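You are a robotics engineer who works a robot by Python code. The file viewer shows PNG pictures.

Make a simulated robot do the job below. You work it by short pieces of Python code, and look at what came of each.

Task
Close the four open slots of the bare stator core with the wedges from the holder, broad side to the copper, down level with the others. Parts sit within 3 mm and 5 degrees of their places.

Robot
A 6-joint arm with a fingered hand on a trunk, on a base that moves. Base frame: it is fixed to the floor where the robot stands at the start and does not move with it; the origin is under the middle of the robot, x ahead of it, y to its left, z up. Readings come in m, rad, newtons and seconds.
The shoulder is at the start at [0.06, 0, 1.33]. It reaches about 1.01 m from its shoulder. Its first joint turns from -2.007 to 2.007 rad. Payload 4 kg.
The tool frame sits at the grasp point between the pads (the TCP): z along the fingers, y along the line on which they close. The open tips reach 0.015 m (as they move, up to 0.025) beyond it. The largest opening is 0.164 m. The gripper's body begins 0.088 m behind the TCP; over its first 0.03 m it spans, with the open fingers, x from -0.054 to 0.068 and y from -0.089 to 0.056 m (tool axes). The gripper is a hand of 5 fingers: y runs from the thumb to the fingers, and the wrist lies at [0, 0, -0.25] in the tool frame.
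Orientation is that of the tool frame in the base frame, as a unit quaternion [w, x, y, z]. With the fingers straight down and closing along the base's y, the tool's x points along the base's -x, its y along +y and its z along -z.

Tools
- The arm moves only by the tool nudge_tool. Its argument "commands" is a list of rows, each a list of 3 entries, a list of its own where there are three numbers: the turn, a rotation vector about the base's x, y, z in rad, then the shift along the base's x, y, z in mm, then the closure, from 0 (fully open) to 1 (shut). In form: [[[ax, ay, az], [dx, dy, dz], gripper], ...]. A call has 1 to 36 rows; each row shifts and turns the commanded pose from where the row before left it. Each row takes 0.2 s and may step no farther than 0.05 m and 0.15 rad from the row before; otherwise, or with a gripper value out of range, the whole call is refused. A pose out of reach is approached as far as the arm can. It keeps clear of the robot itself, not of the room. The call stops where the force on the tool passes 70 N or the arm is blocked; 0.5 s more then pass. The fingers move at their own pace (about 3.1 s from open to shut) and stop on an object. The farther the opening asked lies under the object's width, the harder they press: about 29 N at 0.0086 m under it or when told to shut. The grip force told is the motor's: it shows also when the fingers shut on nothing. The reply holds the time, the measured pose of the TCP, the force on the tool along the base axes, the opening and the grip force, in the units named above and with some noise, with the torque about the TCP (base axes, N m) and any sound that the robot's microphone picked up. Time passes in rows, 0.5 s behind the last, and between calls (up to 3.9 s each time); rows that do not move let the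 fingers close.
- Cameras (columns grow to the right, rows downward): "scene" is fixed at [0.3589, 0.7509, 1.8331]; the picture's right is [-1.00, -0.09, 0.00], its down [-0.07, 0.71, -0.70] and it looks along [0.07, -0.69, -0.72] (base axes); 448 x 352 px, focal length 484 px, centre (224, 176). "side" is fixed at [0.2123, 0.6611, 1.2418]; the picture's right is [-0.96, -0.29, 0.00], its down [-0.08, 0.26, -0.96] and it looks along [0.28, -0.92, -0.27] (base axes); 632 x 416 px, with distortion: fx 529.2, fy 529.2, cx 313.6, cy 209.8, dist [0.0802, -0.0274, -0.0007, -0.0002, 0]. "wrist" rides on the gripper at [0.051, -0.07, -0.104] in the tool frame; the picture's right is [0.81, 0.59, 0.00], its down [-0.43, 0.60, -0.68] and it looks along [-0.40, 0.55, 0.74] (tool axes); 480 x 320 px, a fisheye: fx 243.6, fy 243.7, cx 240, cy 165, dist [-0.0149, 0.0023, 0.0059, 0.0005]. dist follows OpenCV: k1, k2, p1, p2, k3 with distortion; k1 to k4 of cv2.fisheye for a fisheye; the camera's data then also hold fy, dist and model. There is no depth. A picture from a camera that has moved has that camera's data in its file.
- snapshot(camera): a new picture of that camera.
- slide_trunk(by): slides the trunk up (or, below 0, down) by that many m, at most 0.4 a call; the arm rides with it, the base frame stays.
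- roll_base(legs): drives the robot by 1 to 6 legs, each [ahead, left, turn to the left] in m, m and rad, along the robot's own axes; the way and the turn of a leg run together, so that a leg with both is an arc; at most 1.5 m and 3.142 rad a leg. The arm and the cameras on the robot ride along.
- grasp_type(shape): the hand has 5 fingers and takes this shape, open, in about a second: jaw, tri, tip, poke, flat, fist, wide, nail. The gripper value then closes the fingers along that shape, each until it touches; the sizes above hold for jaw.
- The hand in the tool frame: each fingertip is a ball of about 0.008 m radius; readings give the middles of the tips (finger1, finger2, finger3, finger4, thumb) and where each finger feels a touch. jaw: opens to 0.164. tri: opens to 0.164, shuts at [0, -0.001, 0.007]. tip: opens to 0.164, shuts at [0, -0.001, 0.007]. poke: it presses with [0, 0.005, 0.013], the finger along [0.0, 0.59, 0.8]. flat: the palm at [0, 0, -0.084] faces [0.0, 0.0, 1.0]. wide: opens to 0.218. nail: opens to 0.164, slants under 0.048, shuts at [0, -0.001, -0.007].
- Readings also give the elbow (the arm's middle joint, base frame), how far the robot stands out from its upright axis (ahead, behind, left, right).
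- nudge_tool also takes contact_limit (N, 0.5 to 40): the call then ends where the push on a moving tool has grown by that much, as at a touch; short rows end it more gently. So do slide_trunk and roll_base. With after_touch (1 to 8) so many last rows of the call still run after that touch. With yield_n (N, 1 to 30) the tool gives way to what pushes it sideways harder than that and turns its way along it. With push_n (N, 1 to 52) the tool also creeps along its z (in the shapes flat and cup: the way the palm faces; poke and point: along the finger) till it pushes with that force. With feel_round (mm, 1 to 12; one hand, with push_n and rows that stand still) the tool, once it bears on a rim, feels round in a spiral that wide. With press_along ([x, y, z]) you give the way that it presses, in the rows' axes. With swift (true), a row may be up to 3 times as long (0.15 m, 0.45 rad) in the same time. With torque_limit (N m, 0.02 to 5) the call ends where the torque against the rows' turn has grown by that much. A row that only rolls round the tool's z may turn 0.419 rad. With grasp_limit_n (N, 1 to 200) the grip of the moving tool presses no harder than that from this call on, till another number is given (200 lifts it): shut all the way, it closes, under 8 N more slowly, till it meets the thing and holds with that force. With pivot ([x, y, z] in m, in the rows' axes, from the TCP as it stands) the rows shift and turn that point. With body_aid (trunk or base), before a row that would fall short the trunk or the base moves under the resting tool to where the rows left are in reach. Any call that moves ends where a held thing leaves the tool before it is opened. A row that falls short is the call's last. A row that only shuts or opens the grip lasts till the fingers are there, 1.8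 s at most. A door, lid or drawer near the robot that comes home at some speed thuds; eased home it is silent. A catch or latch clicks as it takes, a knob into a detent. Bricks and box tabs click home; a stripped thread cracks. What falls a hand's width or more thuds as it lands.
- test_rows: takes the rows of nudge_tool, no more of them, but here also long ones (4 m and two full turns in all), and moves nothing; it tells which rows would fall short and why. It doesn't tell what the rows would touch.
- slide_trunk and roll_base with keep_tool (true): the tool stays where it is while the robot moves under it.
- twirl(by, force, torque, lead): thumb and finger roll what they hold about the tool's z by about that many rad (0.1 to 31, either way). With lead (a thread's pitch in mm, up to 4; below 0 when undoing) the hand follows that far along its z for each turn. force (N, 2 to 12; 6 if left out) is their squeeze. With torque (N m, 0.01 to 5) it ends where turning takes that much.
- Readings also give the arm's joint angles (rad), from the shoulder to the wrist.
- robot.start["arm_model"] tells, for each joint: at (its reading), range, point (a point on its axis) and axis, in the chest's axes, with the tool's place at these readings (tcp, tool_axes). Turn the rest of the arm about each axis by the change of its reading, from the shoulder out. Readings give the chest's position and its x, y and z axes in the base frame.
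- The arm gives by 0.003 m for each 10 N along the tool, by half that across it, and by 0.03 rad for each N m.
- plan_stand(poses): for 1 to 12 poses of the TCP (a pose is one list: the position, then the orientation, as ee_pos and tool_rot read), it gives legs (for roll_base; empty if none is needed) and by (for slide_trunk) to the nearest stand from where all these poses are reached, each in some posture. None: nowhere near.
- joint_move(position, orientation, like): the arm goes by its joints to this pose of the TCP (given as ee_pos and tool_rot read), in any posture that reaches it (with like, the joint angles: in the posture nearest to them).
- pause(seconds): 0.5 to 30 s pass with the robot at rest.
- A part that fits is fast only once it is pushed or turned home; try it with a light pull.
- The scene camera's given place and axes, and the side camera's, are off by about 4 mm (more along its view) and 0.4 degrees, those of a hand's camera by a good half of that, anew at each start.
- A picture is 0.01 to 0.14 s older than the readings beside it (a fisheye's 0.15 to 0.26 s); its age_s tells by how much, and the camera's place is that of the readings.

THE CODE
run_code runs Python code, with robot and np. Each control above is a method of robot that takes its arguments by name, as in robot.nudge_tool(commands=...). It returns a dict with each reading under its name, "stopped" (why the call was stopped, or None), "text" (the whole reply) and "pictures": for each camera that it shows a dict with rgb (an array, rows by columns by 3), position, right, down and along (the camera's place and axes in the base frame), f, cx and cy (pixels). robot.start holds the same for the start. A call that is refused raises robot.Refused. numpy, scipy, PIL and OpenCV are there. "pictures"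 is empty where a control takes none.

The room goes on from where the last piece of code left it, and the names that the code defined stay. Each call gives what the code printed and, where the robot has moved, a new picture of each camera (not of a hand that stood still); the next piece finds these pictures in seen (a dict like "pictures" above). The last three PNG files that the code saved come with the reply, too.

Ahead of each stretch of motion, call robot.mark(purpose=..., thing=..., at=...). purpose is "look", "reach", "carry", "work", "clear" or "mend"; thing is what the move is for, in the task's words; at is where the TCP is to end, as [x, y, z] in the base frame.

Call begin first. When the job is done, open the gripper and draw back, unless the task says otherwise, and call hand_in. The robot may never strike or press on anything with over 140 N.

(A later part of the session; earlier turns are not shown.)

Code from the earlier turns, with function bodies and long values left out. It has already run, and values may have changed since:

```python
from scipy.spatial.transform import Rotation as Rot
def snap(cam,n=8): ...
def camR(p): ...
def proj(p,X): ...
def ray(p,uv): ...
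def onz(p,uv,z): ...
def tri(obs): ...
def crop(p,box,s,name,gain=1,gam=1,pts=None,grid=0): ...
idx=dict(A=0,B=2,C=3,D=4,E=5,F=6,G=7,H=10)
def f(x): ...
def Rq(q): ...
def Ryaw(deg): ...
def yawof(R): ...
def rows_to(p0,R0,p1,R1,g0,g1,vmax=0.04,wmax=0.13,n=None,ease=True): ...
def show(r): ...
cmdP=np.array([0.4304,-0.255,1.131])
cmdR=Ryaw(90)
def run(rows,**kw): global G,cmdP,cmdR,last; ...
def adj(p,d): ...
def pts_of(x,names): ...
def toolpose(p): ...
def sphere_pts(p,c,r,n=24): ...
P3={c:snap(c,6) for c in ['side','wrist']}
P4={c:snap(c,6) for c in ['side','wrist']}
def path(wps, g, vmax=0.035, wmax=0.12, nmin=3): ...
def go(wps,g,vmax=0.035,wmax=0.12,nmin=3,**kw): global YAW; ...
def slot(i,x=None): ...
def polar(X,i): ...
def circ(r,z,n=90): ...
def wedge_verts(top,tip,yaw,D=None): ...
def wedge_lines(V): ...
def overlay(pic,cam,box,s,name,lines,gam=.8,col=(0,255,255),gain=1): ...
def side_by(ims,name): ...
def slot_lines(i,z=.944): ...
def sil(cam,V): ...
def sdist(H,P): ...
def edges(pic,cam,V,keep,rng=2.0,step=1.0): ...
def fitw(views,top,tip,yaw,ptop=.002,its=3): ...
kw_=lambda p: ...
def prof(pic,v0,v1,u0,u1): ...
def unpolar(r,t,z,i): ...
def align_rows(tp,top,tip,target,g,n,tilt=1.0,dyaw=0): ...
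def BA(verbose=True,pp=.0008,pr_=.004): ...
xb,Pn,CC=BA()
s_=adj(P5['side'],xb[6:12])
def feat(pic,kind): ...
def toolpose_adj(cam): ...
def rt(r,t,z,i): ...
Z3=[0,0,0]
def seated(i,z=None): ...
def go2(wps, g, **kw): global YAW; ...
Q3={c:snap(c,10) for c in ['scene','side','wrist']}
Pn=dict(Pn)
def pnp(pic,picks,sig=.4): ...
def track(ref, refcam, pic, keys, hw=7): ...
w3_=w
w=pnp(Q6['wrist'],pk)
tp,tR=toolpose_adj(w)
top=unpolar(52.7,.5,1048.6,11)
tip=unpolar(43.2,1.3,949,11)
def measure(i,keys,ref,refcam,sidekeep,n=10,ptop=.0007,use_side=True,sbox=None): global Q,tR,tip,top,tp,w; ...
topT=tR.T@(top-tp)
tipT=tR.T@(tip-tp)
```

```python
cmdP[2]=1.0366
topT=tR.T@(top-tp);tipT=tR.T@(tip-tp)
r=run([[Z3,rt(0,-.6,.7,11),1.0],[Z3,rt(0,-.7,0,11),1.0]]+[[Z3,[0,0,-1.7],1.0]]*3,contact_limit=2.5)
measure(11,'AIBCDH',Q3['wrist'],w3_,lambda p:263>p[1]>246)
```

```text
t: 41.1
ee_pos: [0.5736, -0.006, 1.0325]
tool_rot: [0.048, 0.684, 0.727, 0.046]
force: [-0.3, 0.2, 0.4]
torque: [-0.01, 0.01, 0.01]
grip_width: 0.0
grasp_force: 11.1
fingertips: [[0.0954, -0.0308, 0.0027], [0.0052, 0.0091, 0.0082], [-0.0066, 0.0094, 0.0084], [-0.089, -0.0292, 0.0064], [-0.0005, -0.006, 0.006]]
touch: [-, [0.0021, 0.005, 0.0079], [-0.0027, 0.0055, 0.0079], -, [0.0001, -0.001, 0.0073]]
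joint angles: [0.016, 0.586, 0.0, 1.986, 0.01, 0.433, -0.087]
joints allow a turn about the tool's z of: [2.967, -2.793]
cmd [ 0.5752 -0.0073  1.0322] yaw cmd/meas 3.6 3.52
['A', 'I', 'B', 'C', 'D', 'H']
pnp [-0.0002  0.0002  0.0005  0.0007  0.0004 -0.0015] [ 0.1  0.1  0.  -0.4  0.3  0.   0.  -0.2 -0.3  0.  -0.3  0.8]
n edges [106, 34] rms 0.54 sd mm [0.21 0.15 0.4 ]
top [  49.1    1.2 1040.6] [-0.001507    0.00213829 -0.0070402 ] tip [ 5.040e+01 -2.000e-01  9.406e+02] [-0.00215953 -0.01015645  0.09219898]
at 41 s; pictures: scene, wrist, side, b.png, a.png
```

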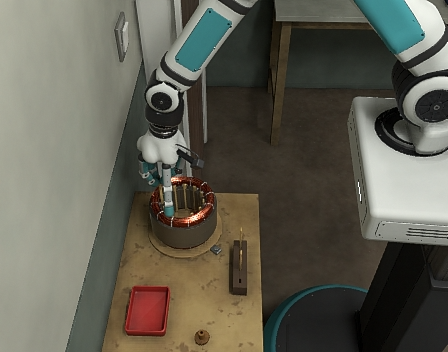

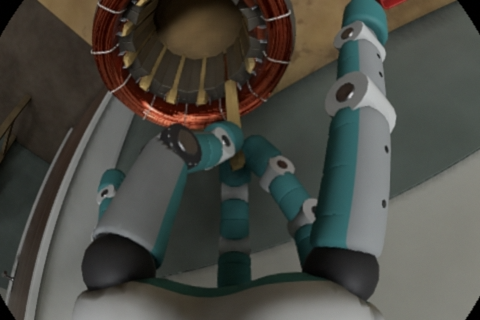

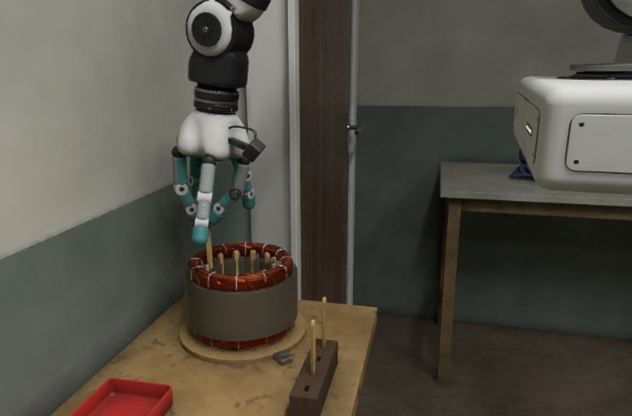

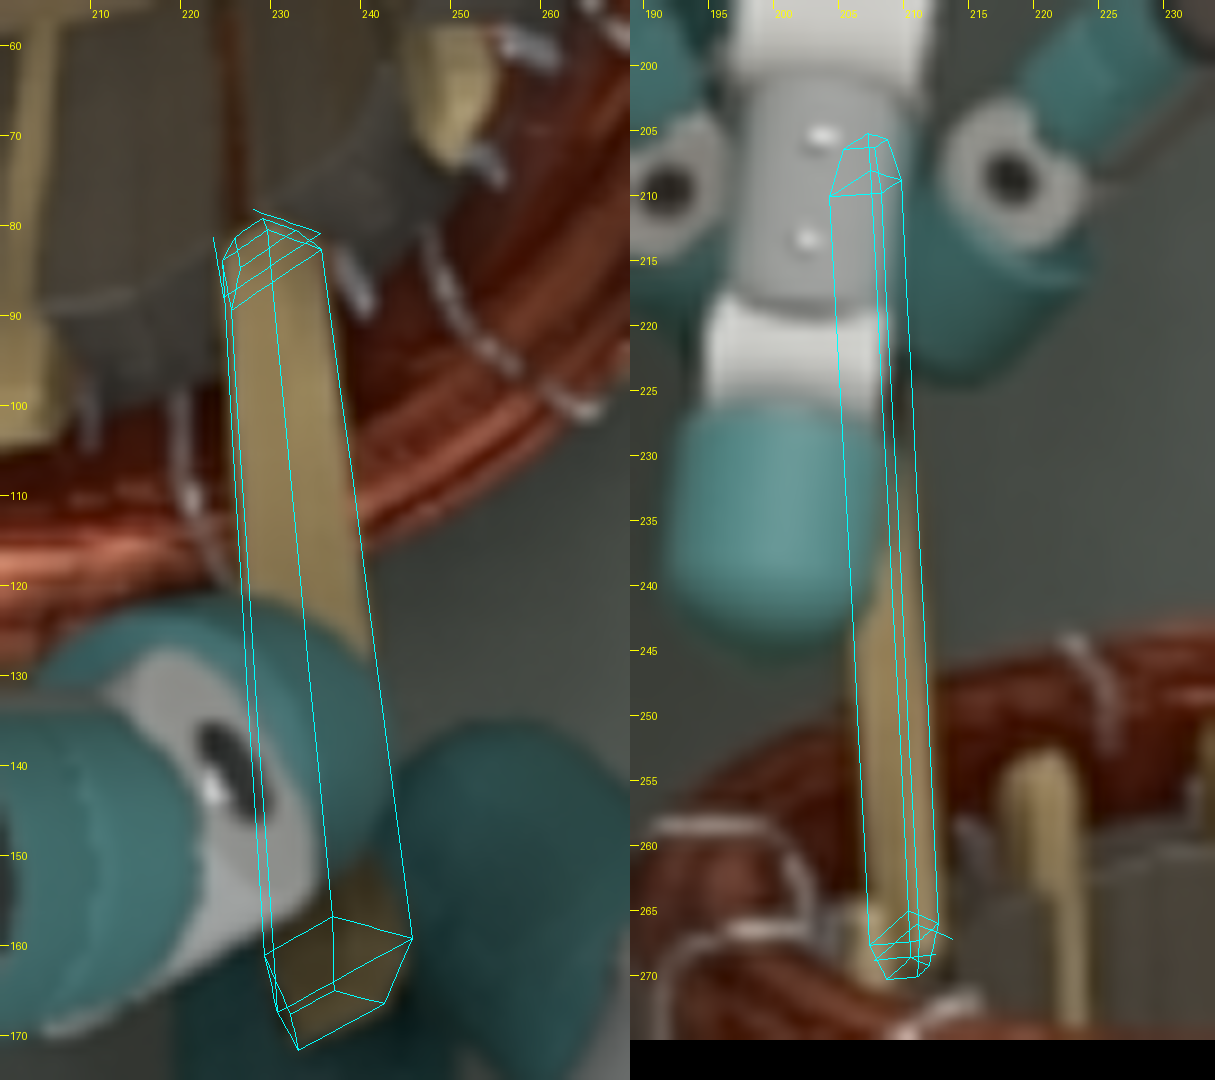

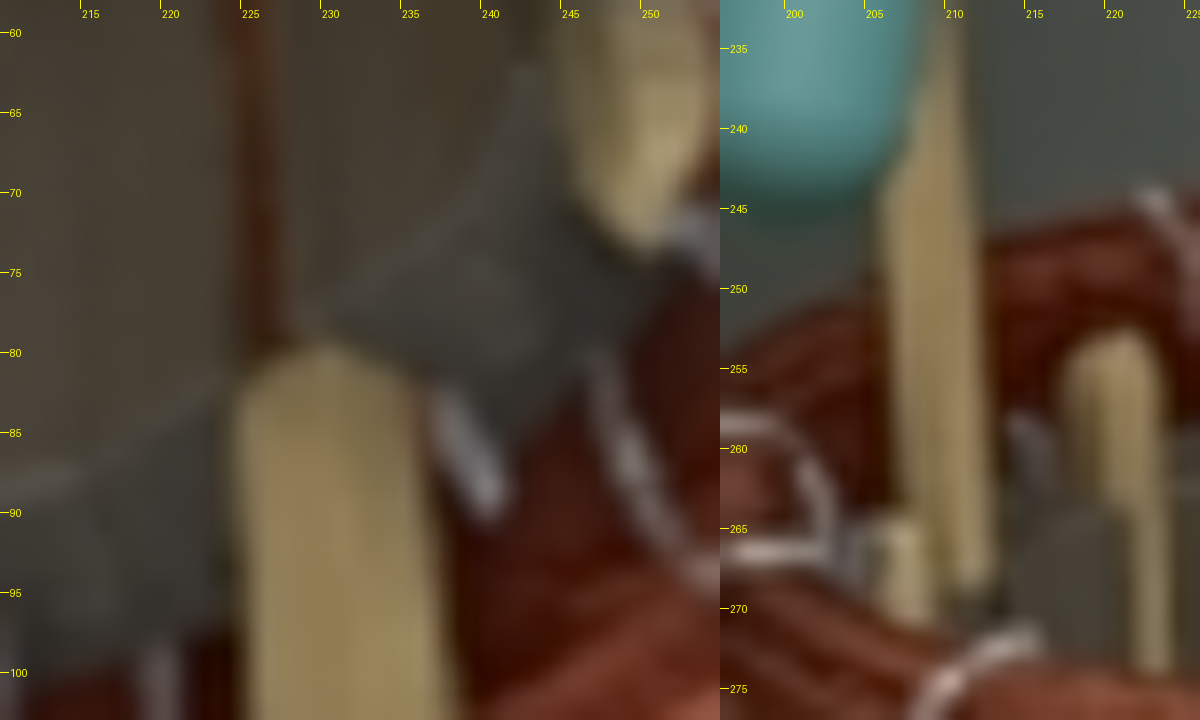

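```python
r=run([[Z3,rt(.05,-.15,-2.5,11),1.0]]*4+[[Z3,rt(.03,-.04,-4.7,11),1.0]]*8,contact_limit=4)
Q9={c:snap(c,6) for c in ['side','wrist']}
side_by([crop(Q9['wrist'],(190,62,290,187),7,None,gam=.8,grid=10),crop(Q9['side'],(182,210,252,290),10,None,gam=.8,grid=5)],'a.png')
```

```text
t: 44.0
ee_pos: [0.5747, -0.0072, 0.9846]
tool_rot: [0.049, 0.684, 0.727, 0.047]
force: [0.1, 1.4, 0.5]
torque: [0.03, 0.0, 0.03]
grip_width: 0.0
grasp_force: 10.2
fingertips: [[0.0954, -0.0308, 0.0027], [0.0061, 0.0081, 0.008], [-0.0066, 0.0094, 0.0084], [-0.089, -0.0292, 0.0064], [-0.0005, -0.006, 0.006]]
touch: [-, [0.0031, 0.005, 0.0075], [-0.0027, 0.0054, 0.008], -, [0.0006, -0.0008, 0.0062]]
joint angles: [0.019, 0.7, 0.0, 1.963, 0.016, 0.342, -0.094]
joints allow a turn about the tool's z of: [3.142, -2.793]
cmd [ 0.5757 -0.0082  0.9846] yaw cmd/meas 3.6 3.52
at 44 s; pictures: scene, wrist, side, a.png
```

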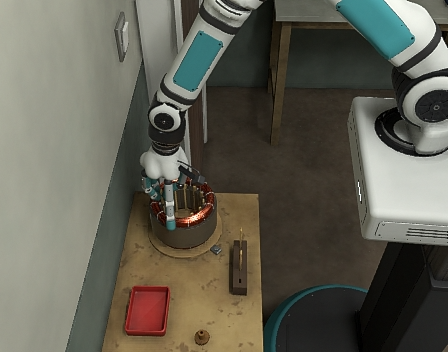

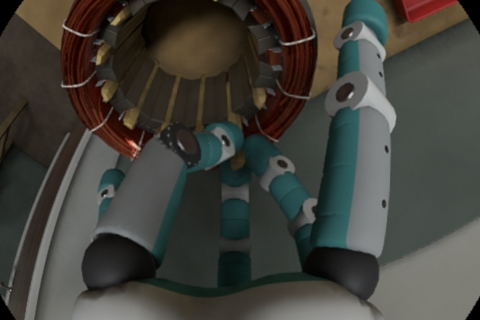

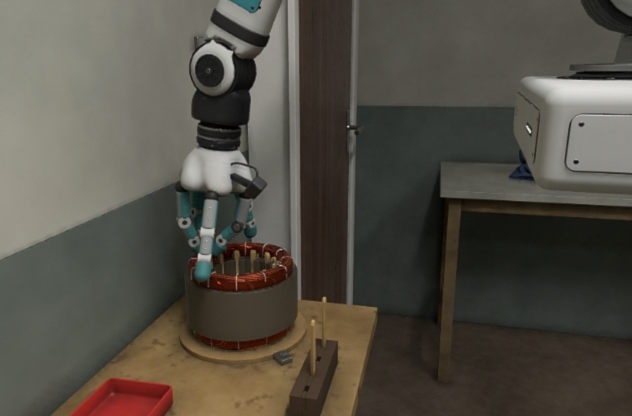

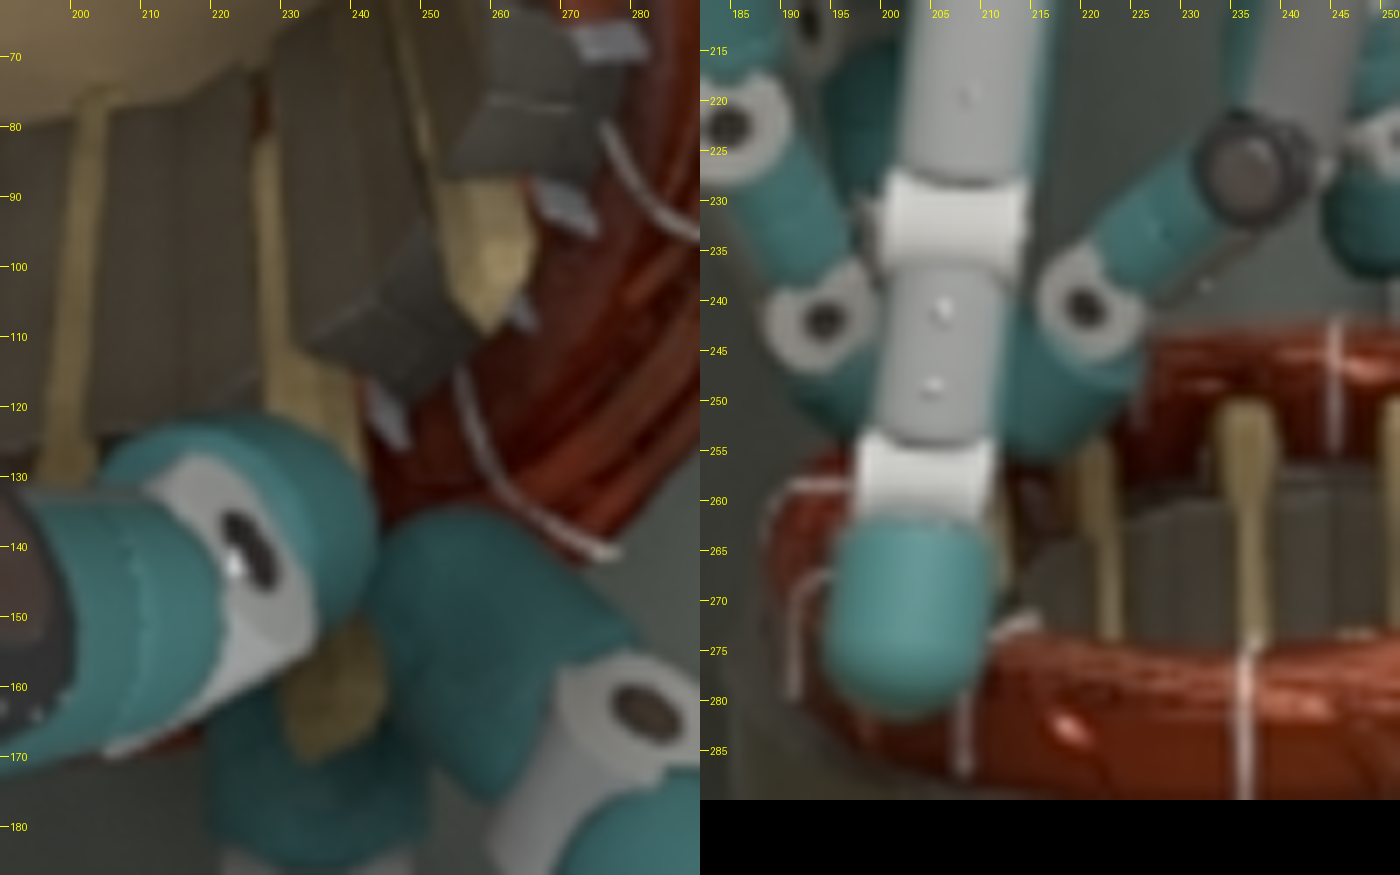

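```python
robot.mark(purpose="clear",thing="second wedge in the slot",at=[0.575,-0.008,0.985])
r=run([[Z3,Z3,.93]]*2)
Q10={c:snap(c,6) for c in ['side','wrist']}
w=adj(Q10['wrist'],xb[12:18])
side_by([overlay(Q10['wrist'],w,(190,62,290,187),7,None,sum([seated(i)[:6] for i in (0,11,10)],[]),gam=.6),crop(Q10['side'],(182,210,252,290),10,None,gam=.8,grid=5)],'a.png')
for k in ['w2','w4']:
    g=Pn[k].copy();g[2]=.9465
    rows=rows_to(cmdP,cmdR,cmdP+[0,0,.04],Ryaw(3.6),0,.87,n=1)+rows_to(cmdP+[0,0,.04],Ryaw(3.6),g+[0,0,.06],Ryaw(93.6),0,.87,n=1)+rows_to(g+[0,0,.06],Ryaw(93.6),g,Ryaw(183.7),0,.87,n=1)
    print(k,g,robot.test_rows(commands=rows)['text'])
```

```text
t: 45.7
ee_pos: [0.5743, -0.0075, 0.9844]
tool_rot: [0.048, 0.684, 0.727, 0.046]
force: [-0.1, -0.7, -0.5]
mean force: [0.13, 0.13, 0.28]
torque: [-0.01, 0.02, 0.0]
grip_width: 0.0106
grasp_force: 0.2
fingertips: [[0.1062, -0.0328, -0.0052], [0.0087, 0.0112, 0.0068], [-0.0081, 0.0124, 0.0069], [-0.1123, -0.0365, -0.0096], [-0.0001, -0.0134, 0.007]]
joint angles: [0.019, 0.7, 0.0, 1.963, 0.014, 0.342, -0.094]
joints allow a turn about the tool's z of: [3.142, -2.793]
cmd [ 0.5757 -0.0082  0.9846] yaw cmd/meas 3.6 3.52
w2 [0.37784851 0.12008634 0.9465    ] every row is in reach
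fingertips at the last pose, as now bent (base frame): [[0.417, 0.017, 0.952], [0.366, 0.112, 0.94], [0.364, 0.128, 0.94], [0.405, 0.235, 0.957], [0.39, 0.122, 0.94]]
w4 [0.38204541 0.05607736 0.9465    ] every row is in reach
fingertips at the last pose, as now bent (base frame): [[0.421, -0.047, 0.952], [0.37, 0.048, 0.94], [0.368, 0.064, 0.94], [0.409, 0.171, 0.957], [0.395, 0.058, 0.94]]
at 46 s; pictures: scene, wrist, side, a.png
```

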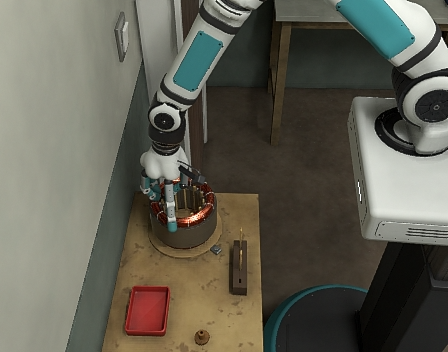

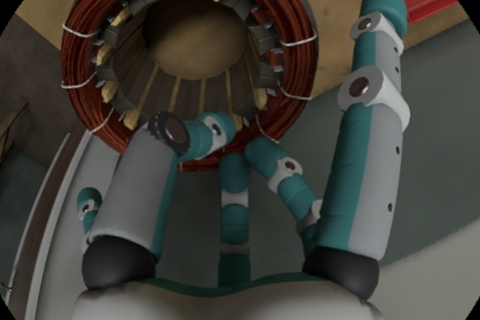

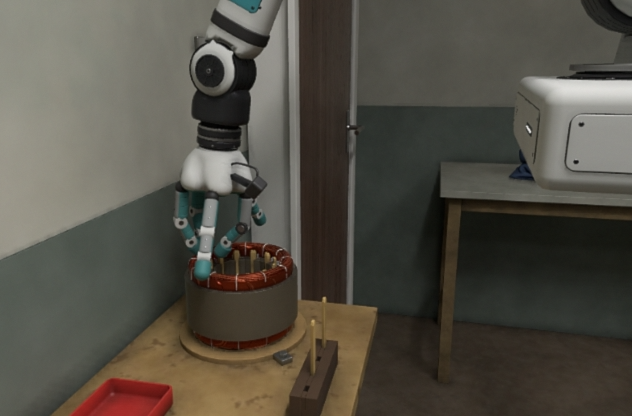

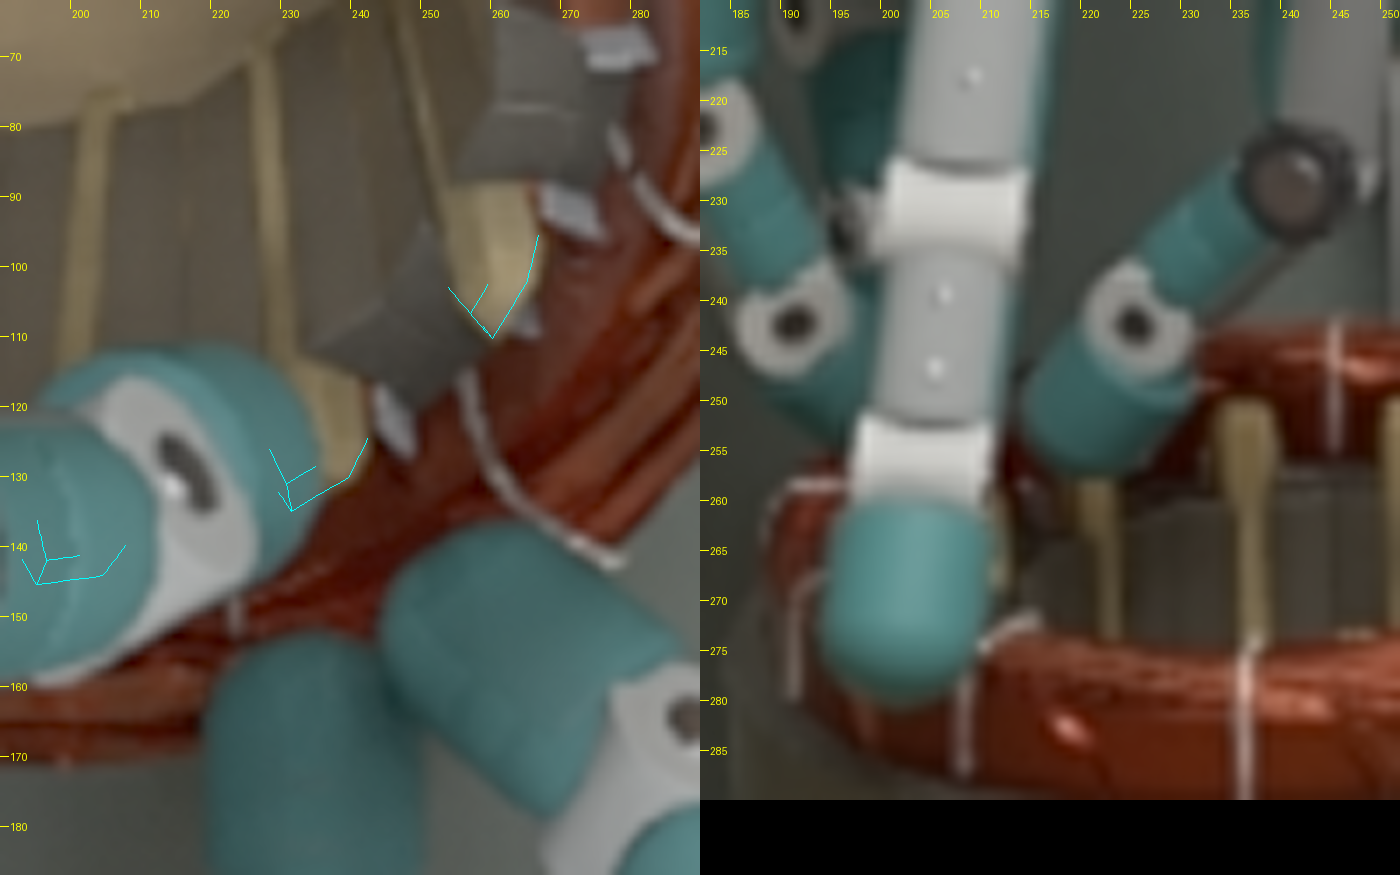

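```python
def clearance(rows):
    p=cmdP.copy();R=cmdR;m=[1,1]
    pts=np.array([[.112,-.036,-.005],[-.112,-.036,-.005],[.095,-.031,.006],[-.095,-.031,.006],[0,.015,.009],[0,-.02,.009]])
    for x in rows:
        p=p+np.array(x[1])/1000;R=Rot.from_rotvec(x[0])*R;q=p+R.apply(pts)
        m[0]=min(m[0],((0.6845-(q[:,1]+.122)*.0648)-q[:,0]).min()-.011)
        rr=np.hypot(q[:,0]-xb[18],q[:,1]-xb[19]);d=np.hypot(np.maximum(rr-.078,0),np.maximum(q[:,2]-.965,0))-.011
        m[1]=min(m[1],d.min())
    return np.round(m,3)
g2=Pn['w2']+[0.0008,-0.0005,0];g2[2]=.9465
p=cmdP.copy();YAW=3.6
wps=[(p+[-.002,0,.02],3.6),(np.array([.52,.025,1.025]),45),(np.array([.43,.09,1.02]),125),(g2+[0,0,.04],183.7)]
rows=path(wps,.87,wmax=.14);print(len(rows),clearance(rows))
robot.mark(purpose="reach",thing="third wedge in the holder",at=g2.tolist())
if len(rows)<=36 and clearance(rows)[0]>.015:
    r=go2(wps,.87,wmax=.14)
    Q11={c:snap(c,8) for c in ['side','wrist','scene']}
    w=adj(Q11['wrist'],xb[12:18])
    Ls=wedge_lines(wedge_verts(Pn['w2'],Pn['w2']-[0,0,.1],183.7))+wedge_lines(wedge_verts(Pn['w4'],Pn['w4']-[0,0,.1],183.7))
    side_by([overlay(Q11['wrist'],w,(215,30,335,150),7,None,Ls),overlay(Q11['side'],s_,(195,235,245,280),12,None,sum([seated(i)[:6] for i in (0,1,11,10)],[]))],'a.png')
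```

```text
32 [0.075 0.009]
t: 52.6
ee_pos: [0.3771, 0.1217, 0.9883]
tool_rot: [0.001, 0.729, -0.684, 0.0]
force: [-0.9, -0.3, 0.3]
torque: [0.0, -0.03, 0.02]
grip_width: 0.0197
grasp_force: 0.1
fingertips: [[0.1079, -0.0344, -0.0061], [0.0103, 0.0149, 0.0075], [-0.0107, 0.0149, 0.0067], [-0.1127, -0.0371, -0.0106], [0.0003, -0.0184, 0.0076]]
joint angles: [-0.361, 0.496, 0.0, 2.4, -0.003, 0.248, -2.84]
joints allow a turn about the tool's z of: [5.76, -0.175]
cmd [0.3786 0.1196 0.9865] yaw cmd/meas -176.3 -176.35
at 53 s; pictures: scene, wrist, side, a.png
```

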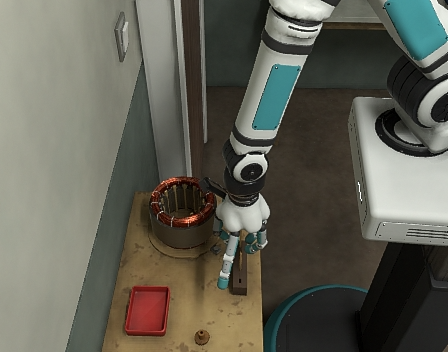

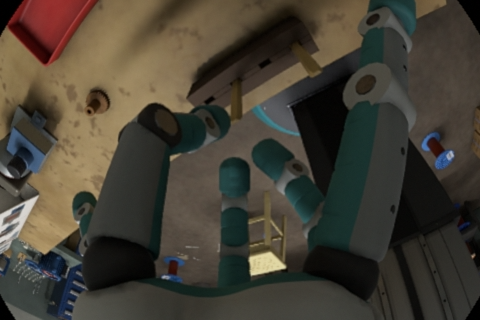

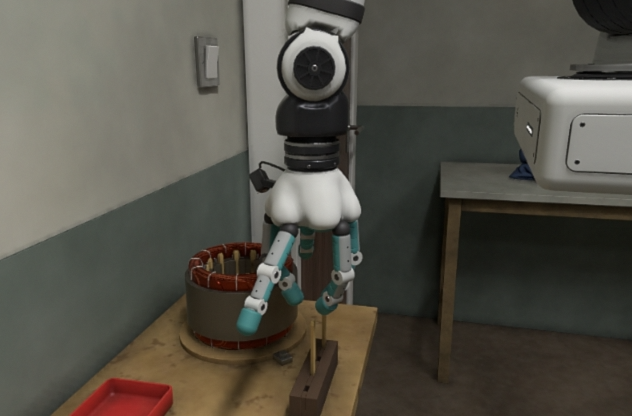

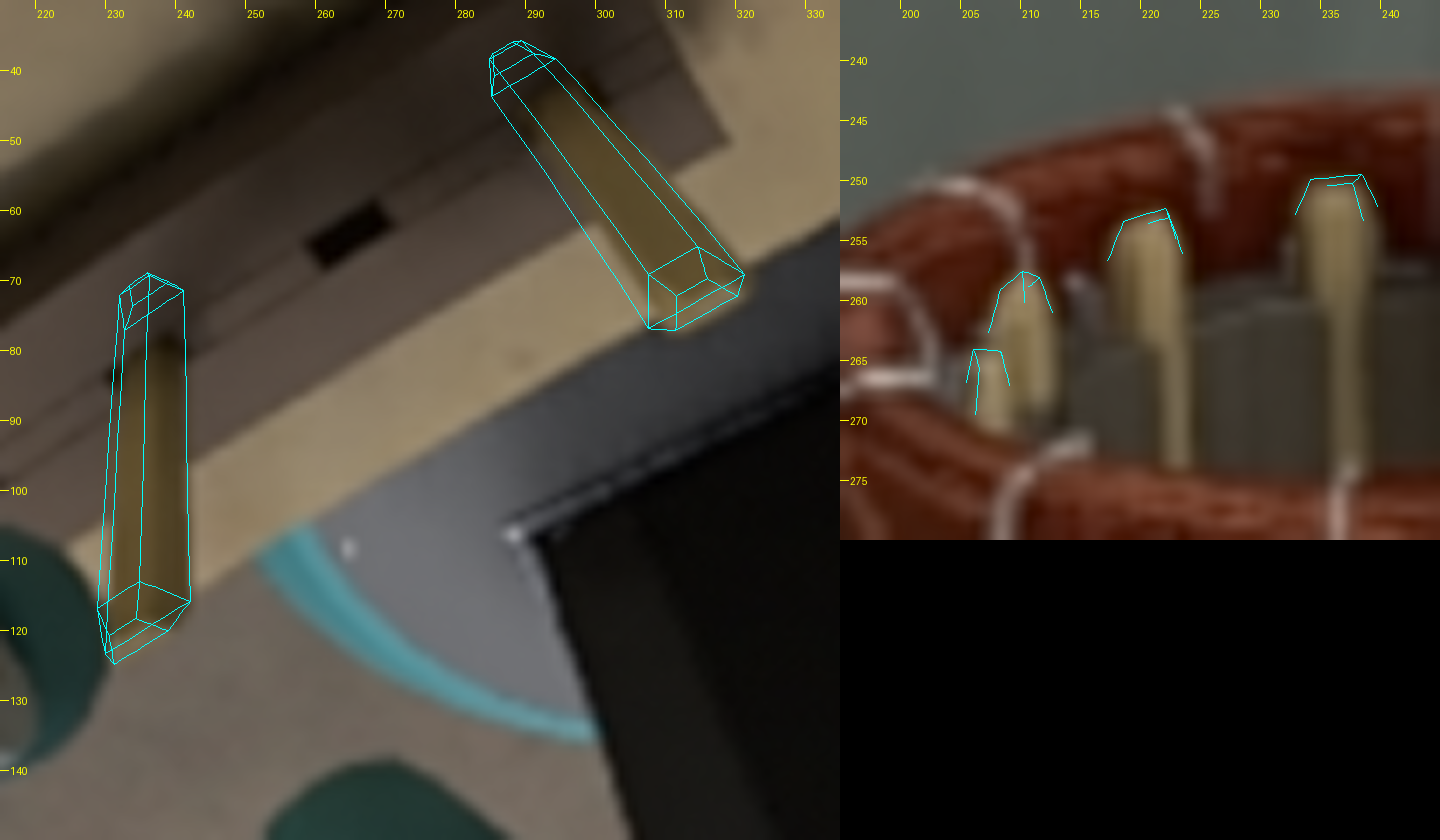

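```python
r=run(rows_to(cmdP,cmdR,cmdP+[.0011,.001,-.0405],cmdR,0,.87,n=4))
Q12={c:snap(c,8) for c in ['wrist']}
side_by([crop(p['wrist'],(205,90,275,180),8,None,gam=.7,grid=5) for p in (Q12,P3)],'b.png')
```

```text
t: 53.8
ee_pos: [0.3785, 0.1201, 0.9481]
tool_rot: [0.001, 0.729, -0.684, 0.0]
force: [0.1, -0.6, 0.3]
torque: [-0.02, 0.01, -0.01]
grip_width: 0.0197
grasp_force: 0.1
fingertips: [[0.1079, -0.0344, -0.0061], [0.0103, 0.0149, 0.0075], [-0.0107, 0.0149, 0.0067], [-0.1127, -0.0371, -0.0106], [0.0003, -0.0184, 0.0076]]
joint angles: [-0.36, 0.628, 0.0, 2.358, -0.005, 0.155, -2.84]
joints allow a turn about the tool's z of: [5.934, -0.175]
cmd [0.3797 0.1206 0.946 ] yaw cmd/meas -176.3 -176.35
at 54 s; pictures: scene, wrist, side, b.png
```

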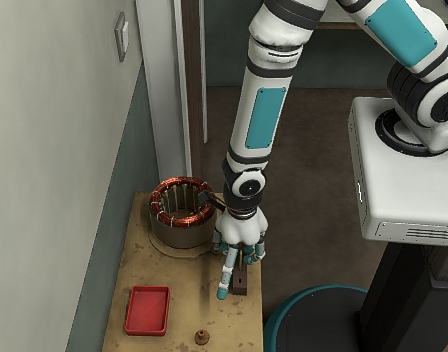

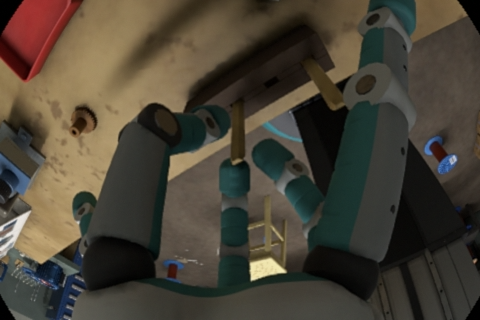

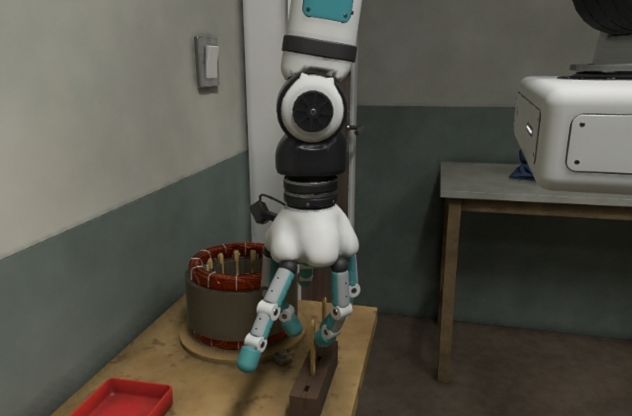

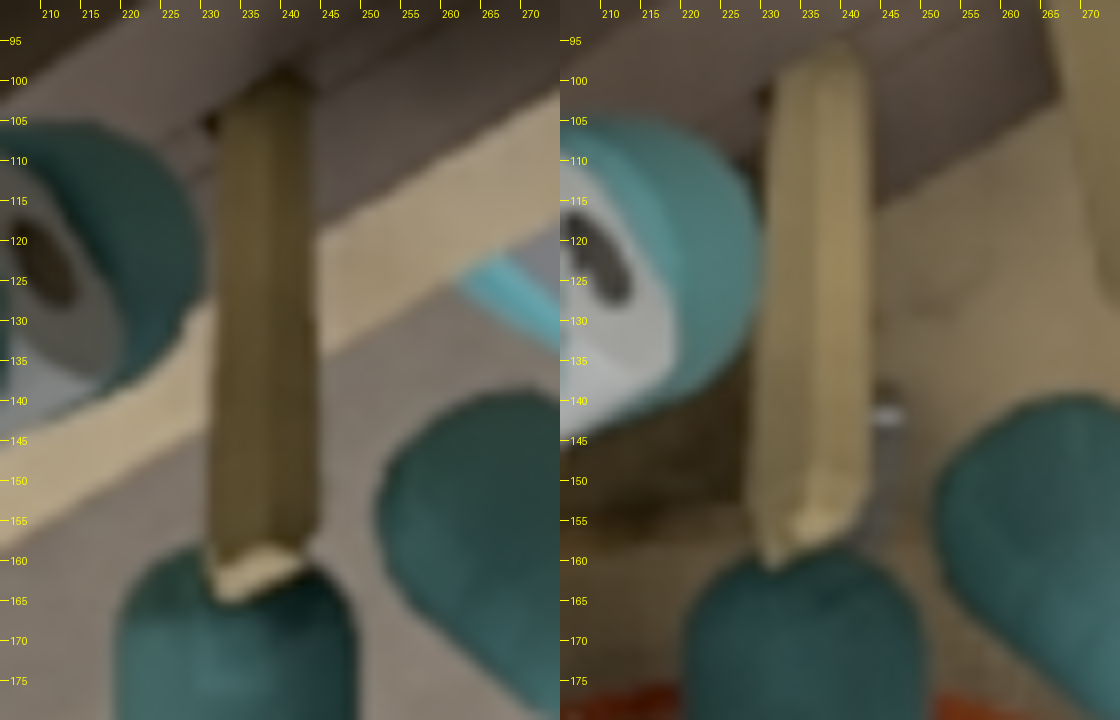

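```python
r=run([[Z3,[0,-0.5,0],0.94],[Z3,Z3,1.0],[Z3,Z3,1.0]],grasp_limit_n=8)
Q13={c:snap(c,6) for c in ['wrist']}
side_by([crop(p['wrist'],(205,90,275,180),8,None,gam=.7,grid=5) for p in (Q13,P4)],'b.png')
```

```text
t: 55.5
ee_pos: [0.3783, 0.12, 0.9481]
tool_rot: [0.001, 0.729, -0.684, 0.0]
force: [0.3, -0.4, 0.4]
mean force: [-0.12, 0.5, 0.34]
torque: [0.01, 0.01, 0.05]
grip_width: 0.0022
grasp_force: 8.0
fingertips: [[0.1032, -0.0335, -0.0022], [0.0067, 0.0083, 0.0071], [-0.0061, 0.0082, 0.0069], [-0.1067, -0.035, -0.0059], [0.0, -0.0072, 0.0064]]
touch: [-, [0.0035, 0.0042, 0.0066], [-0.0028, 0.004, 0.0072], -, [0.0, -0.0016, 0.0057]]
joint angles: [-0.36, 0.628, 0.0, 2.358, -0.005, 0.155, -2.84]
joints allow a turn about the tool's z of: [5.934, -0.175]
cmd [0.3797 0.1201 0.946 ] yaw cmd/meas -176.3 -176.35
at 56 s; pictures: scene, wrist, side, b.png
```

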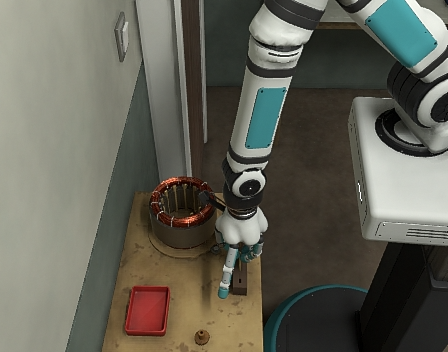

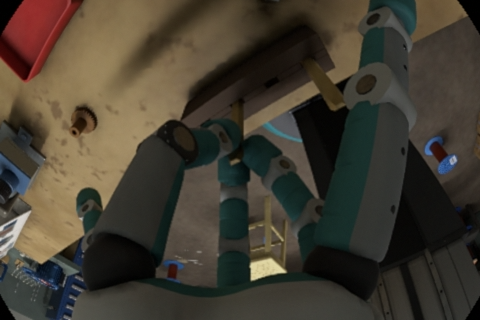

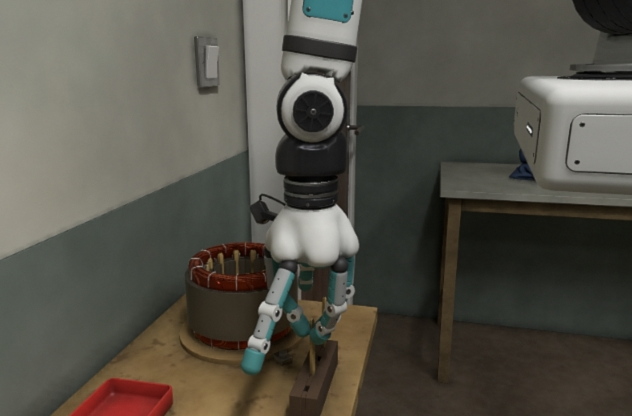

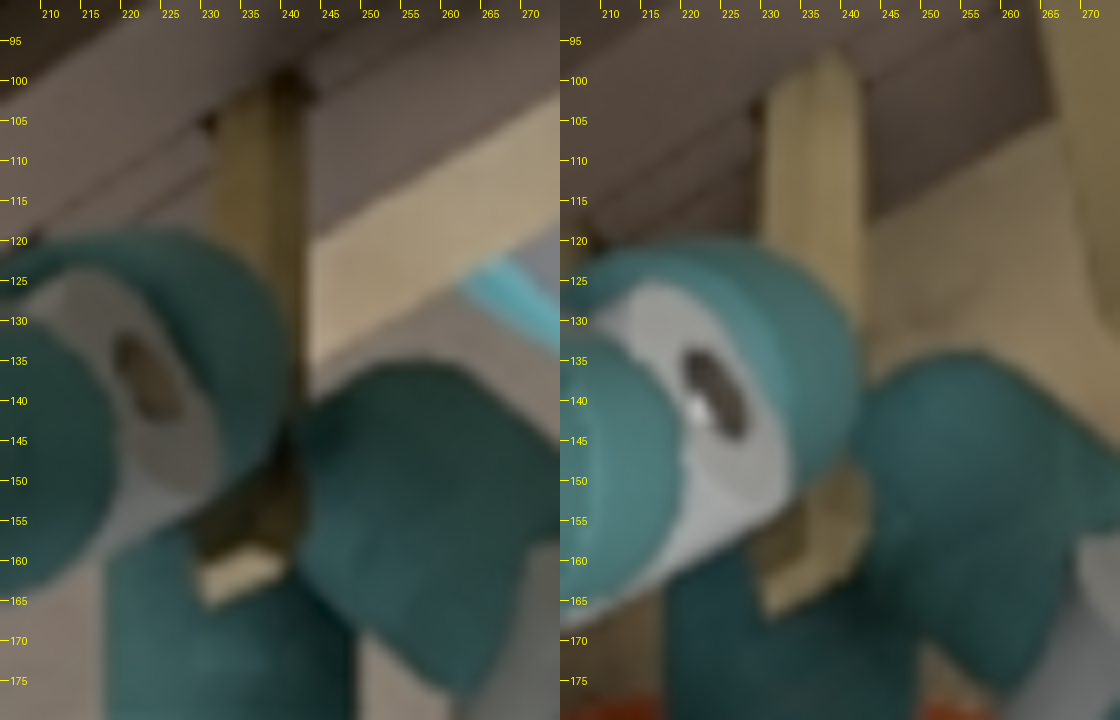

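```python
sp,sy=slot(9);print(sp,sy)
tgt=unpolar(50,0,1061,9)
robot.mark(purpose="carry",thing="third wedge to the open slot",at=tgt.tolist())
p=cmdP.copy()
wps=[(p+[0,0,.045],183.7),(p+[0.003,0,.11],178),(p+[0.06,-0.035,.14],135),(unpolar(44,4,1082,9),sy+6),(tgt,sy)]
rows=path(wps,1.0,vmax=.03);print(len(rows),clearance(rows))
r=go2(wps,1.0,vmax=.03)
R1={c:snap(c,10) for c in ['scene','side','wrist']}
w=adj(R1['wrist'],xb[12:18])
idx.update(J=11)
PW={k:np.r_[slot(idx[k])[0],xb[22]] for k in idx}
crop(R1['wrist'],(125,0,285,125),8,'a.png',gam=.8,grid=10,pts=proj(w,list(PW.values())))
print({k:proj(w,PW[k]).round(1) for k in idx})
side_by([crop(R1['side'],(190,195,250,285),12,None,gam=.8,grid=5),crop(R1['scene'],(150,160,190,230),15,None,gam=.8,grid=5)],'b.png')
```

```text
[0.54998895 0.03234322] 63.55819078756309
26 [0.032 0.018]
t: 61.2
ee_pos: [0.5499, 0.0339, 1.0611]
tool_rot: [-0.001, 0.229, 0.974, 0.001]
force: [0.5, -0.8, -0.8]
torque: [-0.03, -0.04, 0.0]
grip_width: 0.0021
grasp_force: 7.8
fingertips: [[0.095, -0.0309, 0.0036], [0.0066, 0.0082, 0.0056], [-0.0059, 0.008, 0.0083], [-0.0889, -0.0294, 0.0046], [-0.0003, -0.0074, 0.0061]]
touch: [-, [0.0026, 0.005, 0.0054], [-0.0023, 0.0046, 0.007], -, [0.0002, -0.0014, 0.0059]]
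joint angles: [-0.065, 0.538, 0.0, 1.96, 0.005, 0.642, -1.047]
joints allow a turn about the tool's z of: [4.014, -1.92]
cmd [0.55   0.0324 1.061 ] yaw cmd/meas 63.56 63.54
{'A': array([[161.3,  76.9]]), 'B': array([[148.6,  26.9]]), 'C': array([[164.2,   2.6]]), 'D': array([[192., -11.]]), 'E': array([[223.9,  -8.3]]), 'F': array([[249. ,  10.2]]), 'G': array([[259.6,  37.4]]), 'H': array([[210.5,  93.8]]), 'I': array([[148.2,  54. ]]), 'J': array([[183.7,  91. ]])}
at 61 s; pictures: scene, wrist, side, a.png, b.png
```

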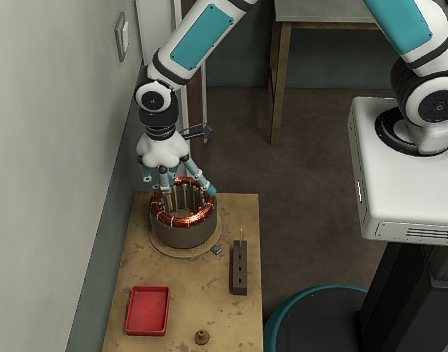

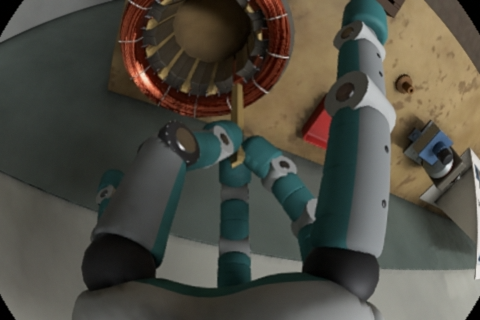

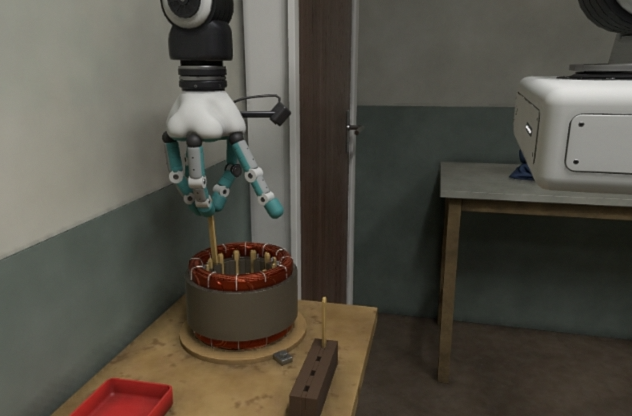

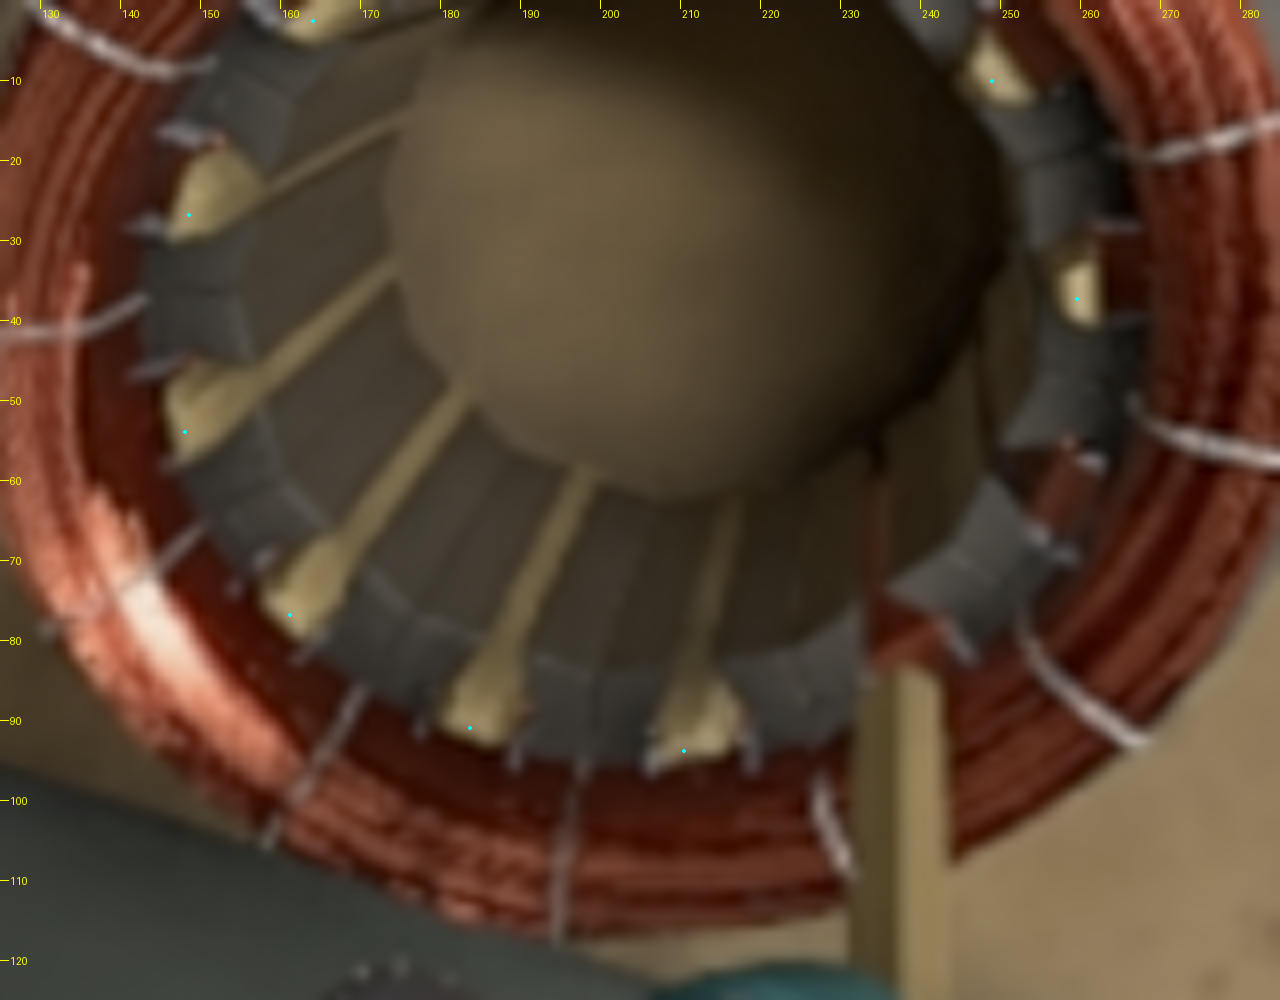

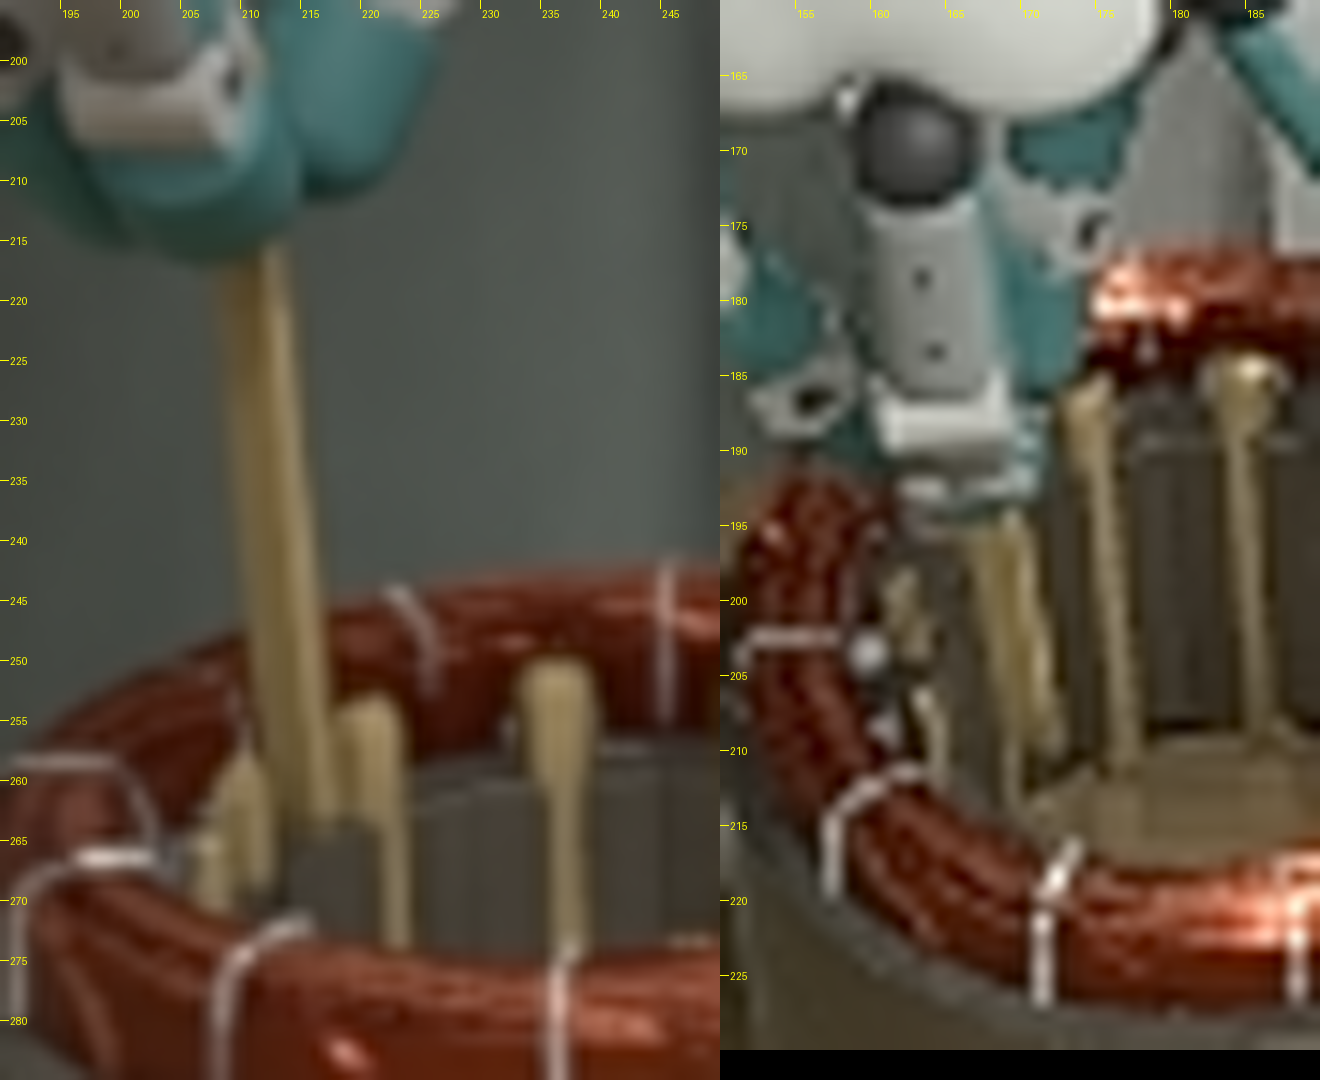

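```python
w=pnp(R1['wrist'],dict(H=(211.2,93.3),J=(183.9,90.7),A=(161.4,76.3),I=(148.1,53.2),B=(148.8,25.7),G=(260.2,36.5),F=(249.8,9.3)))
wR1=w;tp,tR=toolpose_adj(w)
top,tip,V=fitw([(feat(R1['wrist'],'yel'),w,lambda p:p[1]<111 or p[1]>162 and p[0]<240),(feat(R1['side'],'yel'),s_,lambda p:219<p[1]<253 or (p[1]>262 and 212.5<p[0]<217))],tp+tR@[-.0005,-.0005,-.006],tp+tR@[.001,-.003,.094],63.6,its=4,ptop=.001)
print('top',polar(top,9),tR.T@(top-tp),'tip',polar(tip,9),tR.T@(tip-tp))
Ls=wedge_lines(V)+slot_lines(9)+slot_lines(8)
side_by([overlay(R1['wrist'],w,(200,50,270,175),9,None,Ls),overlay(R1['side'],s_,(190,195,235,280),13,None,Ls)],'b.png')
```

```text
pnp [-0.0003  0.      0.001   0.001   0.0004  0.0007] [-0.3 -0.   0.1 -0.3  0.  -0.1  0.2  0.  -0.1  0.3  0.1  0.1 -0.1 -0. ]
n edges [81, 73] rms 0.83 sd mm [0.16 0.15 0.27]
top [5.0700e+01 5.0000e-01 1.0673e+03] [-0.00040573  0.00014984 -0.00635625] tip [ 47.5   1.4 967.3] [ 0.00052969 -0.00318812  0.09358365]
at 61 s; pictures: b.png
```

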